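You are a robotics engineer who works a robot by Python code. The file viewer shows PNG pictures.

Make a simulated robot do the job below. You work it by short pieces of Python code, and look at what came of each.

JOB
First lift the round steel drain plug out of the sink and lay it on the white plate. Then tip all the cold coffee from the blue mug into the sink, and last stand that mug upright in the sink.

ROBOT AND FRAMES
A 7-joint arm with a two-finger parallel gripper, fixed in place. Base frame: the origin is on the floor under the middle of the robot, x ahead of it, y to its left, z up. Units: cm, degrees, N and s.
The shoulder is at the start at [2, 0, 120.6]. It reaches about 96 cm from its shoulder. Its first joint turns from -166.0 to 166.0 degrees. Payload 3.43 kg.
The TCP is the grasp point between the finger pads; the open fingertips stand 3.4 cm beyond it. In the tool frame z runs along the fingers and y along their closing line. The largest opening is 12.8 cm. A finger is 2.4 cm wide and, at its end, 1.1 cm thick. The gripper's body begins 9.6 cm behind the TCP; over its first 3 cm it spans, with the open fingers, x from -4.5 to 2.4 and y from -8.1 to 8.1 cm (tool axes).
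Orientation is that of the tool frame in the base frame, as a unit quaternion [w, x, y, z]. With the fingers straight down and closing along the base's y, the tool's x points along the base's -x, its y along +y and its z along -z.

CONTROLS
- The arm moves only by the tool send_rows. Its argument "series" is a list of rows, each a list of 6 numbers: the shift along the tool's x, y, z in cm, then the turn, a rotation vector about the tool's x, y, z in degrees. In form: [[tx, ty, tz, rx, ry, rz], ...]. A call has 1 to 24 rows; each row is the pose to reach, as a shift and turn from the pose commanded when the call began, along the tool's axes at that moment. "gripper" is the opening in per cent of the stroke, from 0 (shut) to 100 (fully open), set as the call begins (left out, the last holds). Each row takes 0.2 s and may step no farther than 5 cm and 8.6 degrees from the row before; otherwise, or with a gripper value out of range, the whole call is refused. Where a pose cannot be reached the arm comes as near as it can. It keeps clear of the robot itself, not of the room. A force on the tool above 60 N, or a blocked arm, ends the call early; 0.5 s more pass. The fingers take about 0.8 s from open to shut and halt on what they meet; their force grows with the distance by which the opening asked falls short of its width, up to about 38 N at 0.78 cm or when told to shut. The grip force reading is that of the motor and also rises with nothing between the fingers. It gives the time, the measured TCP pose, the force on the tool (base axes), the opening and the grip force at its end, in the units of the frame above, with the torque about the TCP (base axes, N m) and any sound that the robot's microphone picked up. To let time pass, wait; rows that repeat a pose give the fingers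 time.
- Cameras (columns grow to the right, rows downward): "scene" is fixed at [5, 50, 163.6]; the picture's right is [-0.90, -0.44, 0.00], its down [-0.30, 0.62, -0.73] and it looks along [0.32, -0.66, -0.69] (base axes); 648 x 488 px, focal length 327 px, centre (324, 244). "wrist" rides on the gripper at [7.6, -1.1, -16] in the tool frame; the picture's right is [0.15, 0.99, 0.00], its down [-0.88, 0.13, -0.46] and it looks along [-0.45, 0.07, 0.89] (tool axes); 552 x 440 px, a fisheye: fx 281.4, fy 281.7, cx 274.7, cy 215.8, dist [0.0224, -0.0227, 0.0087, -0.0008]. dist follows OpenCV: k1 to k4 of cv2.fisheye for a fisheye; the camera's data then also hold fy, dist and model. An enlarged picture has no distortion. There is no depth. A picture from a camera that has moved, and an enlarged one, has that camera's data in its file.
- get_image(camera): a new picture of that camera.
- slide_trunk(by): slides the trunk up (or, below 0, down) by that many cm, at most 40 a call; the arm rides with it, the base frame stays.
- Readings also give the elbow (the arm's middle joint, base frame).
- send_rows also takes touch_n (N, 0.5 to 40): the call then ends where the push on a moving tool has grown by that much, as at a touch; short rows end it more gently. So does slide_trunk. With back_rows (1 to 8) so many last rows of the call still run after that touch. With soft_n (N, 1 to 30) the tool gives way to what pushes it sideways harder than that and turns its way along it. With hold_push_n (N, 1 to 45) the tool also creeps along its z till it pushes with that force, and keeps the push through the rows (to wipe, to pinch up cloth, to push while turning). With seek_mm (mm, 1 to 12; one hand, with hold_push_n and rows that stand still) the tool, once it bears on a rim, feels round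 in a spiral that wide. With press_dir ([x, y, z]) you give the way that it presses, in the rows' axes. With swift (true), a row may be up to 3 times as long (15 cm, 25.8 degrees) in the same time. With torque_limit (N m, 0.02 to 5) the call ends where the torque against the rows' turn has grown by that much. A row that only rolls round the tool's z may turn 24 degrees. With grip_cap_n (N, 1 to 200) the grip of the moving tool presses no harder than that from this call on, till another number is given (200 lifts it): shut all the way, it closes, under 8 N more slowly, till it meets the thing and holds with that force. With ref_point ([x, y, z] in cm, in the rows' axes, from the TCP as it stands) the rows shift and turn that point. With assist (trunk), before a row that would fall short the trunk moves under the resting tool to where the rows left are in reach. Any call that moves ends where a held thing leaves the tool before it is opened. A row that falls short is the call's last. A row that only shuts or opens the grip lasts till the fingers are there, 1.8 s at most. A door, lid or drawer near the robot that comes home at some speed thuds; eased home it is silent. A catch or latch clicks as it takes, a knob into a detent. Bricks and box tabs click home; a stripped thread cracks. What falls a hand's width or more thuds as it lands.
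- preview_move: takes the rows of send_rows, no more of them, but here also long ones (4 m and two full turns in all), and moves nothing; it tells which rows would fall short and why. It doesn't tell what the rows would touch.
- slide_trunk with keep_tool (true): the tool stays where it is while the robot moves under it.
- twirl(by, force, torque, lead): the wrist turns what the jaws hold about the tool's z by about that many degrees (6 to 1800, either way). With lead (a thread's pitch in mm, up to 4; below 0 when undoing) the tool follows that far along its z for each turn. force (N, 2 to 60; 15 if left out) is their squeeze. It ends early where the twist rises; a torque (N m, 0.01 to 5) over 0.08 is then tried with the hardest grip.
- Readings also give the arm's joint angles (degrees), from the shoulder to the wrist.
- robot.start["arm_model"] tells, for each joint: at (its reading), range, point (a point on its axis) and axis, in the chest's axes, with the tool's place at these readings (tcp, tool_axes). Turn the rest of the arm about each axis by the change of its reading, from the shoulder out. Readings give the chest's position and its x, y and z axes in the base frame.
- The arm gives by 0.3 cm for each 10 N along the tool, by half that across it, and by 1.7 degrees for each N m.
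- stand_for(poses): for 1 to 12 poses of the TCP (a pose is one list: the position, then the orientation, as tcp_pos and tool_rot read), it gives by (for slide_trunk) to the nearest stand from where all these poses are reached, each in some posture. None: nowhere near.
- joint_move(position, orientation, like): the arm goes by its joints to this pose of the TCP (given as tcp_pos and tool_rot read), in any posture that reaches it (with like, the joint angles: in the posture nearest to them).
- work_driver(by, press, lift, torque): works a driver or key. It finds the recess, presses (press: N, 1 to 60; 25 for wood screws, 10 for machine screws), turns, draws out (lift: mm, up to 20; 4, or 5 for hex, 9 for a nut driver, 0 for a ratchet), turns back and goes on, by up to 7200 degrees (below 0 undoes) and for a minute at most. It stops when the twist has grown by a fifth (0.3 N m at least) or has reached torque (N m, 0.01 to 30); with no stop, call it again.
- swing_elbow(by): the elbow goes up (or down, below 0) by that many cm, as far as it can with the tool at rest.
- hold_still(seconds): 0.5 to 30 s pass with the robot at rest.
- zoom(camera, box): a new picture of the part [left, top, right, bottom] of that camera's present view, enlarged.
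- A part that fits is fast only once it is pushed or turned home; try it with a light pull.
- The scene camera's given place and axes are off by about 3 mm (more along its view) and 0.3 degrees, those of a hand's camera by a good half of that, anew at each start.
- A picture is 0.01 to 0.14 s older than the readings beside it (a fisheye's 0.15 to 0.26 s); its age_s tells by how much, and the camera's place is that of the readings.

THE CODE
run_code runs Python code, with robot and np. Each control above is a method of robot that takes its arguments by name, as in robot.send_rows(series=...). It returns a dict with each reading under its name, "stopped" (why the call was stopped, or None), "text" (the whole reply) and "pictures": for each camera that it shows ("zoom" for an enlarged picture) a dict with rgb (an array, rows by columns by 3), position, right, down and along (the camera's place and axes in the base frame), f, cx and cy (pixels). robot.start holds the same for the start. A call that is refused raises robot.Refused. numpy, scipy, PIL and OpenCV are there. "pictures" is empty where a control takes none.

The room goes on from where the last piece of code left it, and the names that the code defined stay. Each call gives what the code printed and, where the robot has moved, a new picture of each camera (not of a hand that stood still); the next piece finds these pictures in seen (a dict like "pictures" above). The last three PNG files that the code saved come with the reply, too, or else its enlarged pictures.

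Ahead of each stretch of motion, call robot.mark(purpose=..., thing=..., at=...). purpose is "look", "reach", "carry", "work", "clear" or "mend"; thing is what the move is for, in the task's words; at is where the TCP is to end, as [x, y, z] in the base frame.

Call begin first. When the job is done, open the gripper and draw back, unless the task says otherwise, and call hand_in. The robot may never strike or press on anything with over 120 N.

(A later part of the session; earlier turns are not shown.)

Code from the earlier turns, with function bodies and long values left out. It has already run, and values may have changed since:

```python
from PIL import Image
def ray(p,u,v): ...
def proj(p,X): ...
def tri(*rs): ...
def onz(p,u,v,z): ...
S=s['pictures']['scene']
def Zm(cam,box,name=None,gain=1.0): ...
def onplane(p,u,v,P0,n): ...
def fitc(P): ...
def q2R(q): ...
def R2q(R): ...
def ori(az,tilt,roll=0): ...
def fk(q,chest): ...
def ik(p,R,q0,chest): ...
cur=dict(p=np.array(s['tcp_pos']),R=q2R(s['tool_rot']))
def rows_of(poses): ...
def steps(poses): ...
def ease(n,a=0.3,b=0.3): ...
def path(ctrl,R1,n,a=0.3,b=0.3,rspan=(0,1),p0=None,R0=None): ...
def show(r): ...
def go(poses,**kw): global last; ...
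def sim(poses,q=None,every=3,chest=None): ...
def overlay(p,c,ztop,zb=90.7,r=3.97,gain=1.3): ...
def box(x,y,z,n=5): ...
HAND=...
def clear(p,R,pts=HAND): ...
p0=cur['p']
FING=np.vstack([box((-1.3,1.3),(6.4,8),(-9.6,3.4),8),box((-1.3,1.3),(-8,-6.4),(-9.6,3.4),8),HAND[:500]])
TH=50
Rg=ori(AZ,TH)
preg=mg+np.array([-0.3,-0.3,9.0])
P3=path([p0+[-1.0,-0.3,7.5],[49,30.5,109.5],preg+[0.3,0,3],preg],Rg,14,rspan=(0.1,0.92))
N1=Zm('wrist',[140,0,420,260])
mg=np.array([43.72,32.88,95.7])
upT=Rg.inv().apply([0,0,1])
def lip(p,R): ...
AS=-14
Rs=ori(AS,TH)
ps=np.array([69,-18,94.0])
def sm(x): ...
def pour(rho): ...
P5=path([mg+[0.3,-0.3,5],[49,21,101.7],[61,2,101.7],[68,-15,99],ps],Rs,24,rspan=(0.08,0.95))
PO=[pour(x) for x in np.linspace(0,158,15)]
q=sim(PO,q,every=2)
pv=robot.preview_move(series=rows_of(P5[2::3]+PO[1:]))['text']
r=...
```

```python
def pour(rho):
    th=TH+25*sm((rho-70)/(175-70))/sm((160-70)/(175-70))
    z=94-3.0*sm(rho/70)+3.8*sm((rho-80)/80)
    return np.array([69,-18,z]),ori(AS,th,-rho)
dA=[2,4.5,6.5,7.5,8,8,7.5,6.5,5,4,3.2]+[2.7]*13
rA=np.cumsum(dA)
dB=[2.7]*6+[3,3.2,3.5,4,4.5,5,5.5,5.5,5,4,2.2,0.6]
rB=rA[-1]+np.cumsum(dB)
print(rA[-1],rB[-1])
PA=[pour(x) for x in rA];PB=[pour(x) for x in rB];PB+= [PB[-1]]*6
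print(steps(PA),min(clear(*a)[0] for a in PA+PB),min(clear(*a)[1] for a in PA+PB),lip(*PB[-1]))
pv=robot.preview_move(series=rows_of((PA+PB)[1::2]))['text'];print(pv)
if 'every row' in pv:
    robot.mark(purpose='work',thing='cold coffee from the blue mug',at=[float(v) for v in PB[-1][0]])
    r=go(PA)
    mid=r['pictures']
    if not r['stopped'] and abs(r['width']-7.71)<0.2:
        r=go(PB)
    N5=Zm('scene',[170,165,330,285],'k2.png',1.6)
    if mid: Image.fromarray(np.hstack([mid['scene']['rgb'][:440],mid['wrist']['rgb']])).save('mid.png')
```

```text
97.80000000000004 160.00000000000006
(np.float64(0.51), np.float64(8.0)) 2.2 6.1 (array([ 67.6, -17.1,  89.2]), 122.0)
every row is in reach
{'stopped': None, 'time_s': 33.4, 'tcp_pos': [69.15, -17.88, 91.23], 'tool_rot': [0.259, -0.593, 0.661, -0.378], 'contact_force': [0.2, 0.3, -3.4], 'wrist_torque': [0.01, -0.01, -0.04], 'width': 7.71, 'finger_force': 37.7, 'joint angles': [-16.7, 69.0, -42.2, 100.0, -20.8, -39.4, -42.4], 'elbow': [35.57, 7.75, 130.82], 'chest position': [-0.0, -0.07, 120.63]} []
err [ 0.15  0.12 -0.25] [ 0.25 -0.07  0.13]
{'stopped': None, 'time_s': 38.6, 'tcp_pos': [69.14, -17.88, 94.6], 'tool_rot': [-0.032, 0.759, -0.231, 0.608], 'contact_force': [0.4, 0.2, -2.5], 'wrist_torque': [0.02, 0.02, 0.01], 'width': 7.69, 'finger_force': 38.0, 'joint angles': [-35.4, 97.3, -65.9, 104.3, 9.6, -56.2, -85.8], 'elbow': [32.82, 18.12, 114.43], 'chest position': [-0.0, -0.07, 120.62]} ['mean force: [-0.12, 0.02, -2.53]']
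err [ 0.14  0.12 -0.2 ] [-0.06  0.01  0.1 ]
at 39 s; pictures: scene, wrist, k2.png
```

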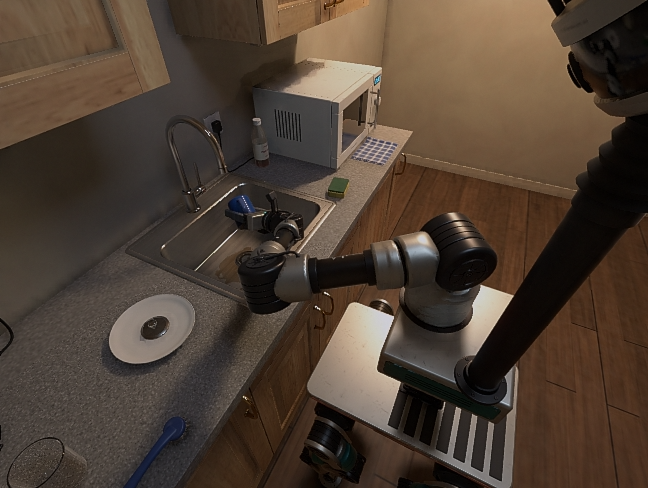

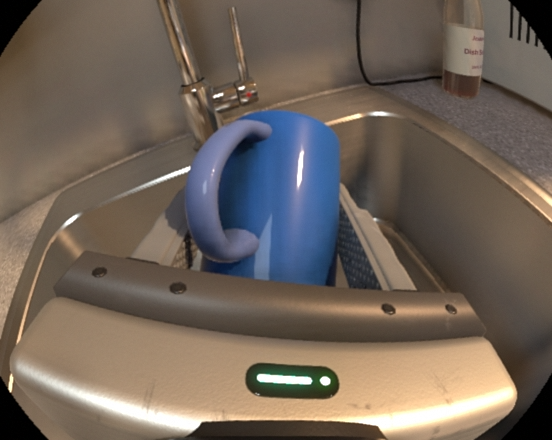

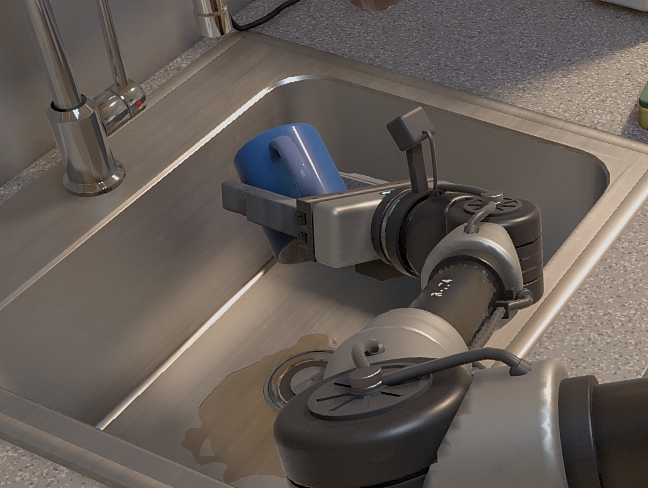

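```python
N6=Zm('scene',[215,205,295,265],'k2.png',1.7)
Re=ori(-21,TH);pe=np.array([74.5,-26.3,81.3])
n=24;U=ease(n,0.12,0.22)
PC=[]
for i,u in enumerate(U):
    rho=160*(1-u)
    th=TH+25*sm((rho-70)/(175-70))/sm((160-70)/(175-70))
    w=sm((i+1)/n)
    p=np.array([69,-18,94.8])*(1-w)+np.array([74,-25.5,90.5])*w
    PC.append((p,ori(AS*(1-w)-21*w,th,-rho)))
print(steps(PC));q=sim(PC,every=3);print([tuple(map(float,clear(*a))) for a in PC][::2])
PD=path([pe],Re,7,a=0.2,b=0.4,p0=PC[-1][0],R0=PC[-1][1])
q=sim(PD+[(pe-[0,0,2.5],Re)],q,every=2);print([tuple(map(float,clear(*a))) for a in PD+[(pe-[0,0,2.5],Re)]])
print(robot.preview_move(series=rows_of(PC[1::2]+PD+[(pe-[0,0,3],Re)]))['text'])
```

```text
(np.float64(0.62), np.float64(8.28))
0 tcp [ 69.  -18.   94.8] q [-35.  96. -65. 105.   9. -56. -84.] e 0.0 wrist [ 46. -12. 101.] elb [ 33.  18. 115.] cam [ 56. -17. 106.]
3 tcp [ 69.4 -18.6  94.5] q [-30.  86. -59. 104.  -2. -53. -71.] e 0.0 wrist [ 47. -13. 104.] elb [ 35.  15. 122.] cam [ 56. -20. 106.]
6 tcp [ 70.  -19.5  93.9] q [-22.  74. -51. 100. -16. -44. -54.] e 0.0 wrist [ 49. -14. 106.] elb [ 36.  10. 128.] cam [ 57. -23. 105.]
9 tcp [ 70.9 -20.8  93.2] q [-11.  65. -39.  95. -27. -32. -35.] e 0.0 wrist [ 52. -15. 108.] elb [ 36.   4. 133.] cam [ 57. -25. 104.]
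12 tcp [ 71.8 -22.2  92.4] q [ -1.  62. -27.  90. -28. -23. -21.] e 0.0 wrist [ 54. -16. 109.] elb [ 35.  -1. 134.] cam [ 57. -25. 101.]
15 tcp [ 72.7 -23.6  91.6] q [  5.  63. -19.  86. -22. -19.  -9.] e 0.0 wrist [ 55. -17. 108.] elb [ 35.  -4. 134.] cam [ 56. -24.  98.]
18 tcp [ 73.4 -24.7  91. ] q [ 10.  63. -12.  83. -14. -16.   1.] e 0.0 wrist [ 55. -18. 107.] elb [ 35.  -7. 134.] cam [ 57. -23.  96.]
21 tcp [ 73.9 -25.4  90.6] q [ 14.  64.  -7.  81.  -6. -15.   9.] e 0.0 wrist [ 56. -19. 107.] elb [ 35.  -9. 133.] cam [ 57. -21.  95.]
23 tcp [ 74.  -25.5  90.5] q [ 15.  64.  -6.  81.  -4. -15.  11.] e 0.0 wrist [ 56. -19. 107.] elb [ 35.  -9. 133.] cam [ 58. -20.  95.]
[(2.3, 11.6), (3.1, 9.6), (3.5, 7.2), (4.8, 6.1), (6.4, 5.4), (7.0, 3.9), (7.3, 4.9), (6.9, 5.4), (5.6, 6.2), (5.1, 6.3), (4.6, 5.9), (4.2, 5.9)]
0 tcp [ 74.  -25.6  89.6] q [ 15.  65.  -6.  80.  -4. -15.  11.] e 0.0 wrist [ 56. -19. 106.] elb [ 35.  -9. 132.] cam [ 58. -20.  94.]
2 tcp [ 74.2 -25.9  86.3] q [ 15.  70.  -7.  76.  -4. -16.  11.] e 0.0 wrist [ 56. -19. 102.] elb [ 36. -10. 129.] cam [ 58. -21.  91.]
4 tcp [ 74.4 -26.2  83. ] q [ 15.  75.  -7.  72.  -4. -17.  11.] e 0.0 wrist [ 56. -19.  99.] elb [ 36. -10. 126.] cam [ 58. -21.  87.]
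6 tcp [ 74.5 -26.3  81.3] q [ 15.  78.  -7.  70.  -4. -17.  11.] e 0.0 wrist [ 57. -19.  97.] elb [ 37. -10. 125.] cam [ 58. -21.  86.]
7 tcp [ 74.5 -26.3  78.8] q [ 15.  81.  -7.  67.  -3. -18.  11.] e 0.0 wrist [ 57. -19.  95.] elb [ 37. -10. 122.] cam [ 58. -21.  83.]
[(4.1, 6.6), (3.2, 8.1), (3.0, 9.6), (3.1, 11.0), (3.2, 12.1), (3.3, 12.9), (3.3, 13.2), (2.1, 15.0)]
every row is in reach
at 39 s; pictures: scene, wrist, k2.png
```

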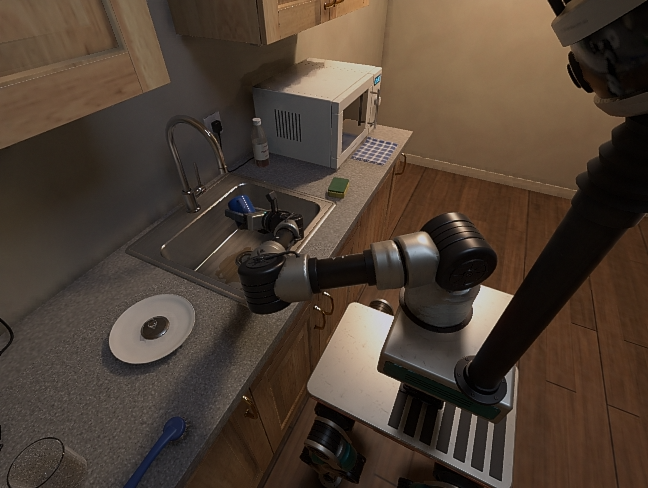

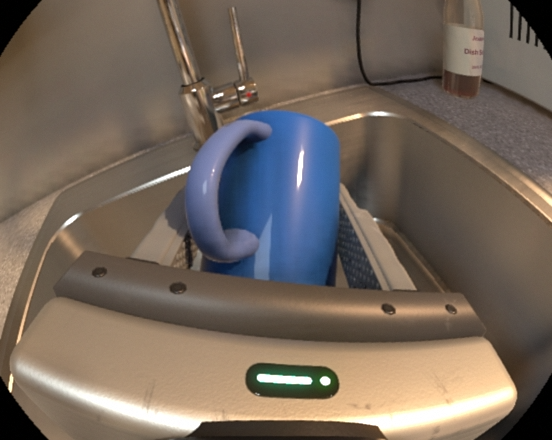

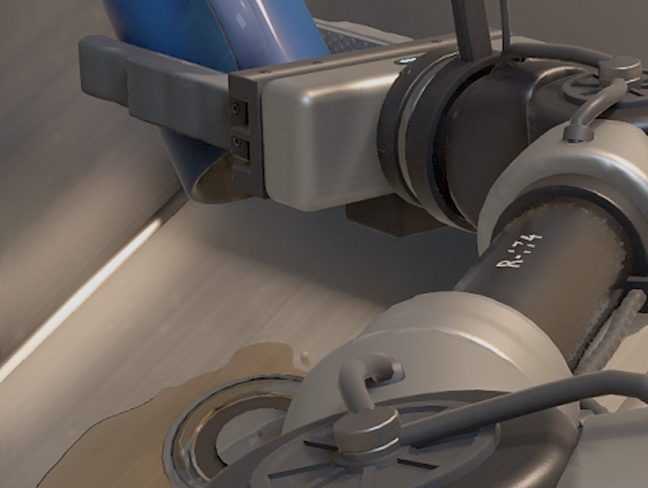

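```python
n=31;U=np.r_[ease(24,0.12,0.22),np.ones(7)]
pe=np.array([74.5,-26.0,81.3])
PC=[]
for i,u in enumerate(U):
    rho=160*(1-u);f=(i+1)/n
    th=TH+25*sm((rho-70)/(175-70))/sm((160-70)/(175-70))
    w=sm((f-0.1)/0.68)
    z=94.8-3.8*sm((f-0.02)/0.45)-9.7*sm((f-0.5)/0.5)
    xy=np.array([69,-18])*(1-w)+pe[:2]*w
    PC.append((np.r_[xy,z],ori(AS*(1-w)-21*w,th,-rho)))
print(steps(PC),[tuple(map(float,clear(*a))) for a in PC],160*(1-U[12]))
cl=np.array([clear(*a) for a in PC])
if cl[:,0].min()>2 and cl[:,1].min()>3.5:
    robot.mark(purpose='carry',thing='blue mug',at=[float(v) for v in PC[12][0]])
    r=go(PC[:13])
    u,v=proj(S,cur['p']+cur['R'].apply(upT)*3)[0]
    N7=Zm('scene',[int(u-32),int(v-24),int(u+32),int(v+24)],'k2.png',1.8)
```

```text
(np.float64(0.95), np.float64(8.25)) [(2.3, 11.6), (2.5, 11.0), (2.8, 9.9), (2.8, 8.9), (2.9, 7.9), (3.3, 7.2), (3.8, 6.9), (4.6, 6.9), (5.2, 6.6), (5.4, 5.9), (5.7, 5.2), (6.2, 5.2), (6.7, 5.7), (6.7, 6.5), (6.1, 6.0), (5.6, 6.0), (5.1, 6.6), (4.7, 7.0), (4.3, 7.3), (4.1, 7.6), (3.4, 8.0), (3.1, 8.7), (3.2, 9.5), (3.3, 10.3), (3.3, 10.9), (3.3, 11.6), (3.3, 12.0), (3.3, 12.5), (3.3, 12.8), (3.3, 13.1), (3.3, 13.2)] 69.03109673362685
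{'stopped': None, 'time_s': 41.8, 'tcp_pos': [71.58, -21.56, 90.96], 'tool_rot': [0.309, -0.398, 0.814, -0.288], 'contact_force': [-1.0, 0.0, -2.5], 'wrist_torque': [0.05, -0.03, -0.01], 'width': 7.69, 'finger_force': 38.0, 'joint angles': [-1.9, 64.0, -27.2, 90.0, -27.2, -24.6, -21.4], 'elbow': [36.22, -0.54, 133.41], 'chest position': [-0.0, -0.07, 120.62]} []
err [ 0.08  0.08 -0.17] [-0.    0.01  0.26]
at 42 s; pictures: scene, wrist, k2.png
```

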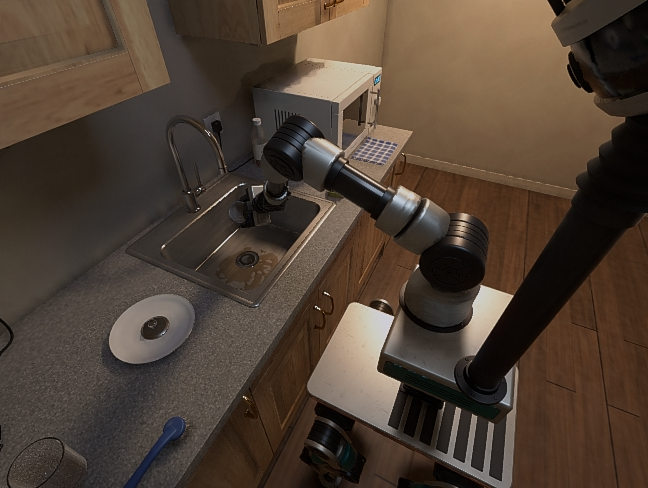

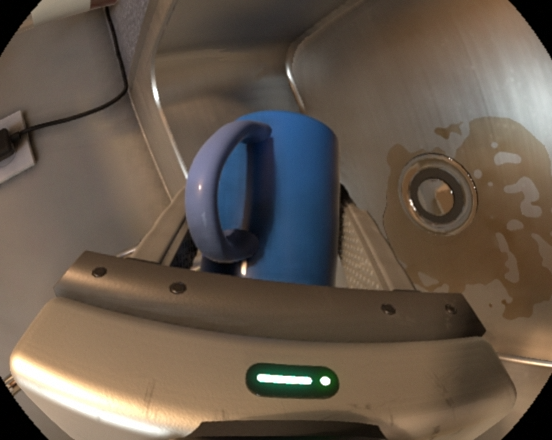

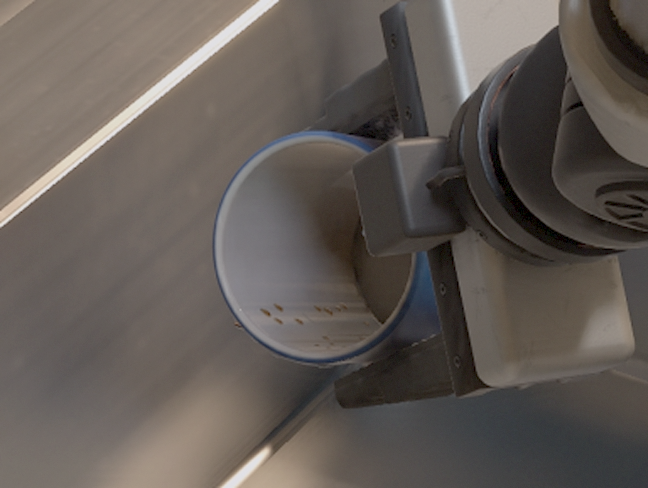

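```python
robot.mark(purpose='carry',thing='blue mug',at=[74.5,-26.0,79.3])
r=go(PC[13:])
if not r['stopped'] and np.linalg.norm(np.array(r['contact_force'])-[0,0,-2.5])<3:
    PP=[(np.array([pe[0],pe[1],z]),Re) for z in np.r_[80.9,80.5,np.arange(80.2,77.9,-0.2)]]
    r=go(PP,touch_n=4)
N8=Zm('scene',[190,185,310,275],'k2.png',1.7)
```

```text
{'stopped': None, 'time_s': 45.7, 'tcp_pos': [74.6, -26.06, 81.08], 'tool_rot': [0.414, 0.163, 0.892, -0.076], 'contact_force': [0.3, 0.9, -2.7], 'wrist_torque': [0.02, -0.03, 0.04], 'width': 7.69, 'finger_force': 37.9, 'joint angles': [15.6, 77.8, -6.2, 69.7, -3.2, -17.1, 10.1], 'elbow': [36.52, -10.14, 124.53], 'chest position': [-0.0, -0.07, 120.62]} []
err [ 0.1  -0.06 -0.22] [0.04 0.2  0.27]
RESYNC time_s: 48.7
tcp_pos: [74.61, -25.87, 78.69]
tool_rot: [0.414, 0.164, 0.892, -0.076]
contact_force: [0.4, -0.1, -1.7]
wrist_torque: [0.01, -0.08, 0.0]
width: 7.69
finger_force: 37.6
joint angles: [15.5, 81.3, -6.3, 66.5, -2.7, -17.5, 10.1]
elbow: [36.69, -10.03, 122.65]
joints allow a turn about the tool's z of: [290.0, -300.0]
trunk travel left (down, up): [-27.0, 5.5]
chest position: [-0.01, -0.06, 120.62]
chest axes: [[1.0, 0.0, -0.0001], [0.0, 1.0, 0.0], [0.0001, 0.0, 1.0]]
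stopped in row 13: the force on the tool changed by as much as was asked; the commanded pose now lies on the row's line, as far along as the tool got
{'stopped': "stopped in row 13: the force on the tool changed by as much as was asked; the commanded pose now lies on the row's line, as far along as the tool got", 'time_s': 48.7, 'tcp_pos': [74.61, -25.87, 78.69], 'tool_rot': [0.414, 0.164, 0.892, -0.076], 'contact_force': [0.4, -0.1, -1.7], 'wrist_torque': [0.01, -0.08, 0.0], 'width': 7.69, 'finger_force': 37.6, 'joint angles': [15.5, 81.3, -6.3, 66.5, -2.7, -17.5, 10.1], 'elbow': [36.69, -10.03, 122.65], 'chest position': [-0.01, -0.06, 120.62]} []
err [0.11 0.13 0.69] [0.09 0.19 0.17]
at 49 s; pictures: scene, wrist, k2.png
```

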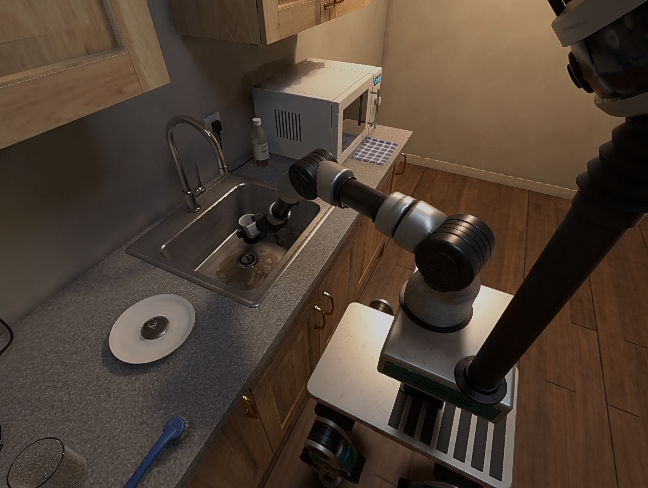

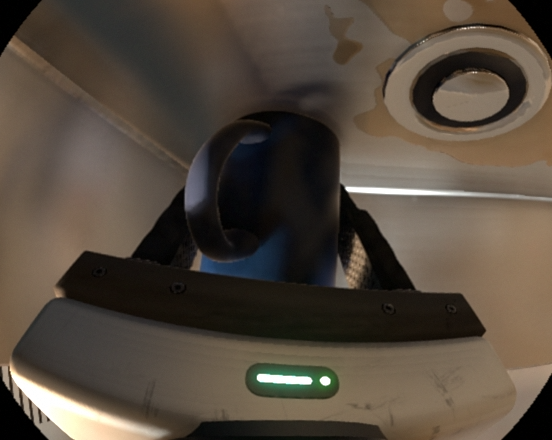

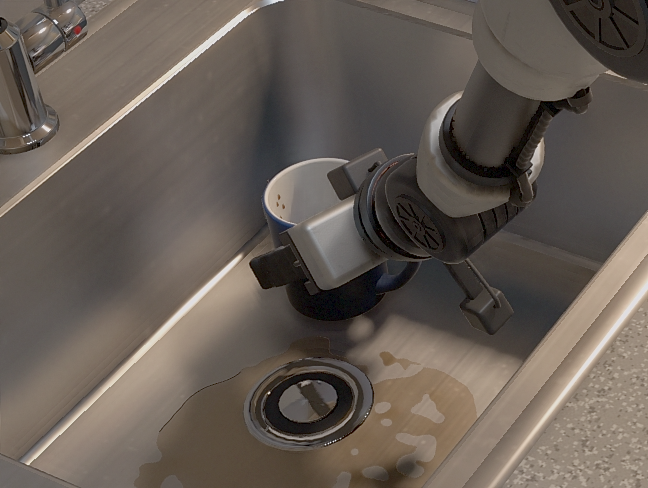

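```python
p1=cur['p'].copy();pf=np.array([60,-21,105.])
PE=path([p1+[-1.5,0.5,14],pf],Re,12,a=0.35,b=0.3)
cl=np.array([clear(*a,pts=np.vstack([HAND,FING])) for a in PE]);print(steps(PE),cl.T)
pv=robot.preview_move(series=rows_of(PE))['text'];print(pv)
if 'every row' in pv and cl[:,1].min()>4 and cl[:,0].min()>1.5:
    robot.mark(purpose='clear',thing='blue mug',at=[float(v) for v in pf])
    r=go([(cur['p'],cur['R'])],gripper=95)
    if r['width']>11: r=go(PE)
    N9=Zm('scene',[190,185,310,275],'k2.png',1.7)
    N10=Zm('scene',[80,150,400,420],'k1.png',1.5)
```

```text
(np.float64(3.4), np.float64(0.03)) [[ 2.6  3.1  2.5  1.5  2.6  3.7  5.8  8.  10.1 12.  13.4 13.9]
 [14.5 13.4 11.9  9.4  7.5  6.6  5.9  5.5  6.9  7.7  7.6  7.6]]
every row is in reach
at 49 s; pictures: scene, wrist
```

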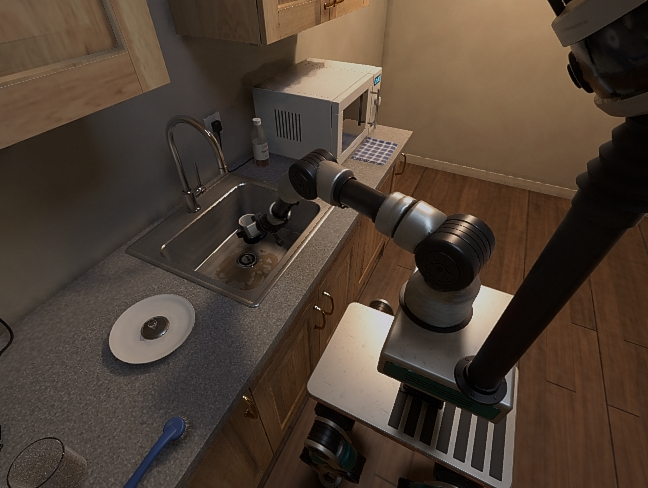

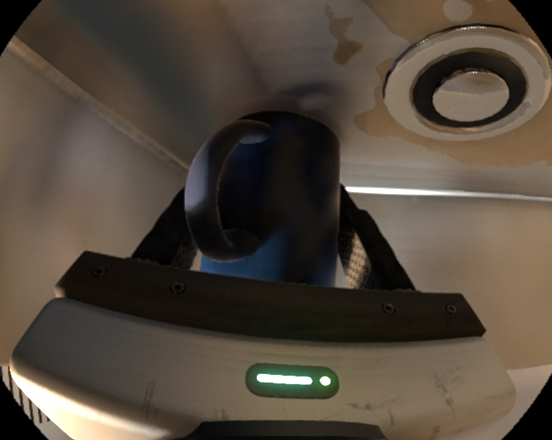

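```python
pf=np.array([61,-22.5,103.])
PE=path([p1+[0,0,7],p1+[-1.5,0.3,14],pf],Re,12,a=0.35,b=0.3)
cl=np.array([clear(*a,pts=np.vstack([HAND,FING])) for a in PE]);print(steps(PE),cl.T)
pv=robot.preview_move(series=rows_of(PE))['text'];print(pv)
if 'every row' in pv and cl[:,1].min()>4 and cl[:,0].min()>2:
    robot.mark(purpose='clear',thing='blue mug',at=[float(v) for v in pf])
    r=go([(cur['p'],cur['R'])],gripper=95)
    if r['width']>11: r=go(PE)
    N9=Zm('scene',[190,185,310,275],'k2.png',1.7)
    N10=Zm('scene',[80,150,400,420],'k1.png',1.5)
```

```text
(np.float64(3.26), np.float64(0.03)) [[ 2.6  3.4  3.3  3.1  3.6  4.1  5.2  6.5  8.1  9.8 10.9 11.4]
 [14.4 13.2 11.5  9.2  6.6  5.8  5.4  5.2  5.9  7.7  8.3  8.4]]
every row is in reach
{'stopped': None, 'time_s': 49.5, 'tcp_pos': [74.56, -25.92, 78.66], 'tool_rot': [0.415, 0.163, 0.892, -0.075], 'contact_force': [-1.0, 0.4, 0.6], 'wrist_torque': [-0.02, -0.01, 0.01], 'width': 12.15, 'finger_force': 0.0, 'joint angles': [15.6, 81.4, -6.2, 66.6, -2.8, -17.7, 10.1], 'elbow': [36.69, -10.03, 122.65], 'chest position': [-0.02, -0.06, 120.63]} ['mean force: [0.04, -0.21, -0.8]']
err [-0.05 -0.05 -0.03] [ 0.04 -0.11  0.16]
{'stopped': None, 'time_s': 52.4, 'tcp_pos': [60.86, -22.33, 102.85], 'tool_rot': [0.417, 0.167, 0.89, -0.078], 'contact_force': [-0.3, -0.1, -0.1], 'wrist_torque': [0.02, 0.04, 0.0], 'width': 12.15, 'finger_force': 0.1, 'joint angles': [15.2, 35.4, -6.6, 115.9, -5.5, -21.4, 8.5], 'elbow': [24.67, -6.7, 147.86], 'chest position': [-0.02, -0.06, 120.62]} []
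err [-0.14  0.17 -0.15] [-0.05 -0.2  -0.24]
at 52 s; pictures: scene, wrist, k2.png, k1.png
```

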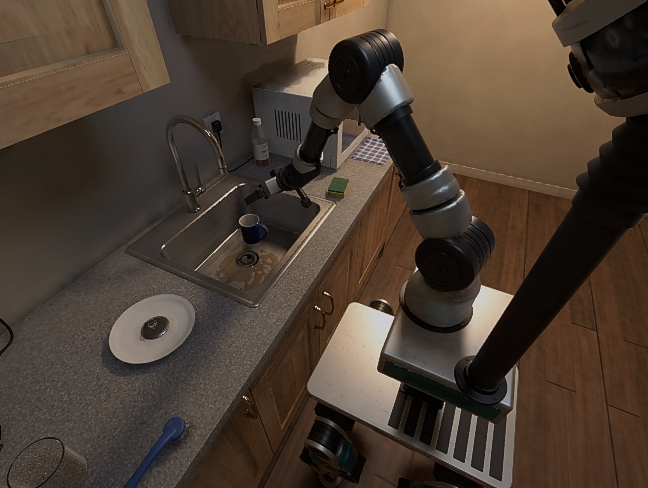

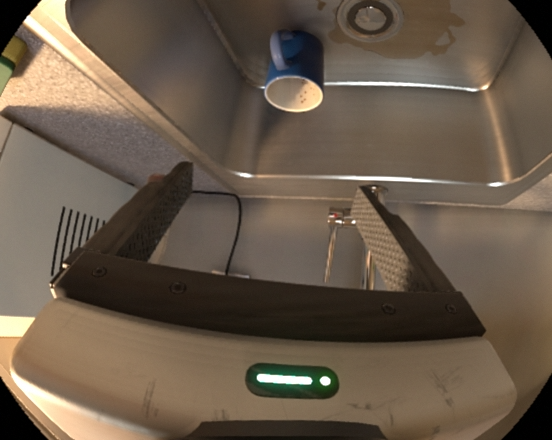

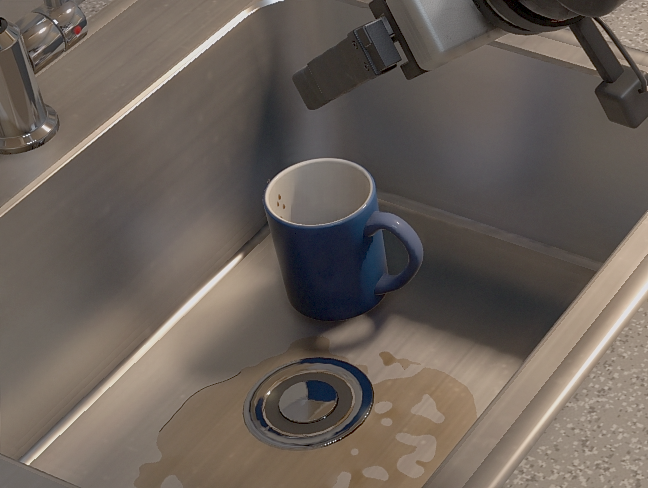

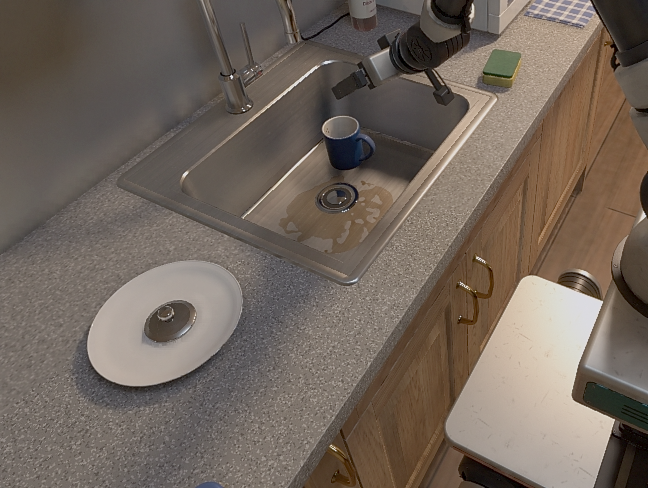

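Request:
hand_in()

```text
Handed in.
```

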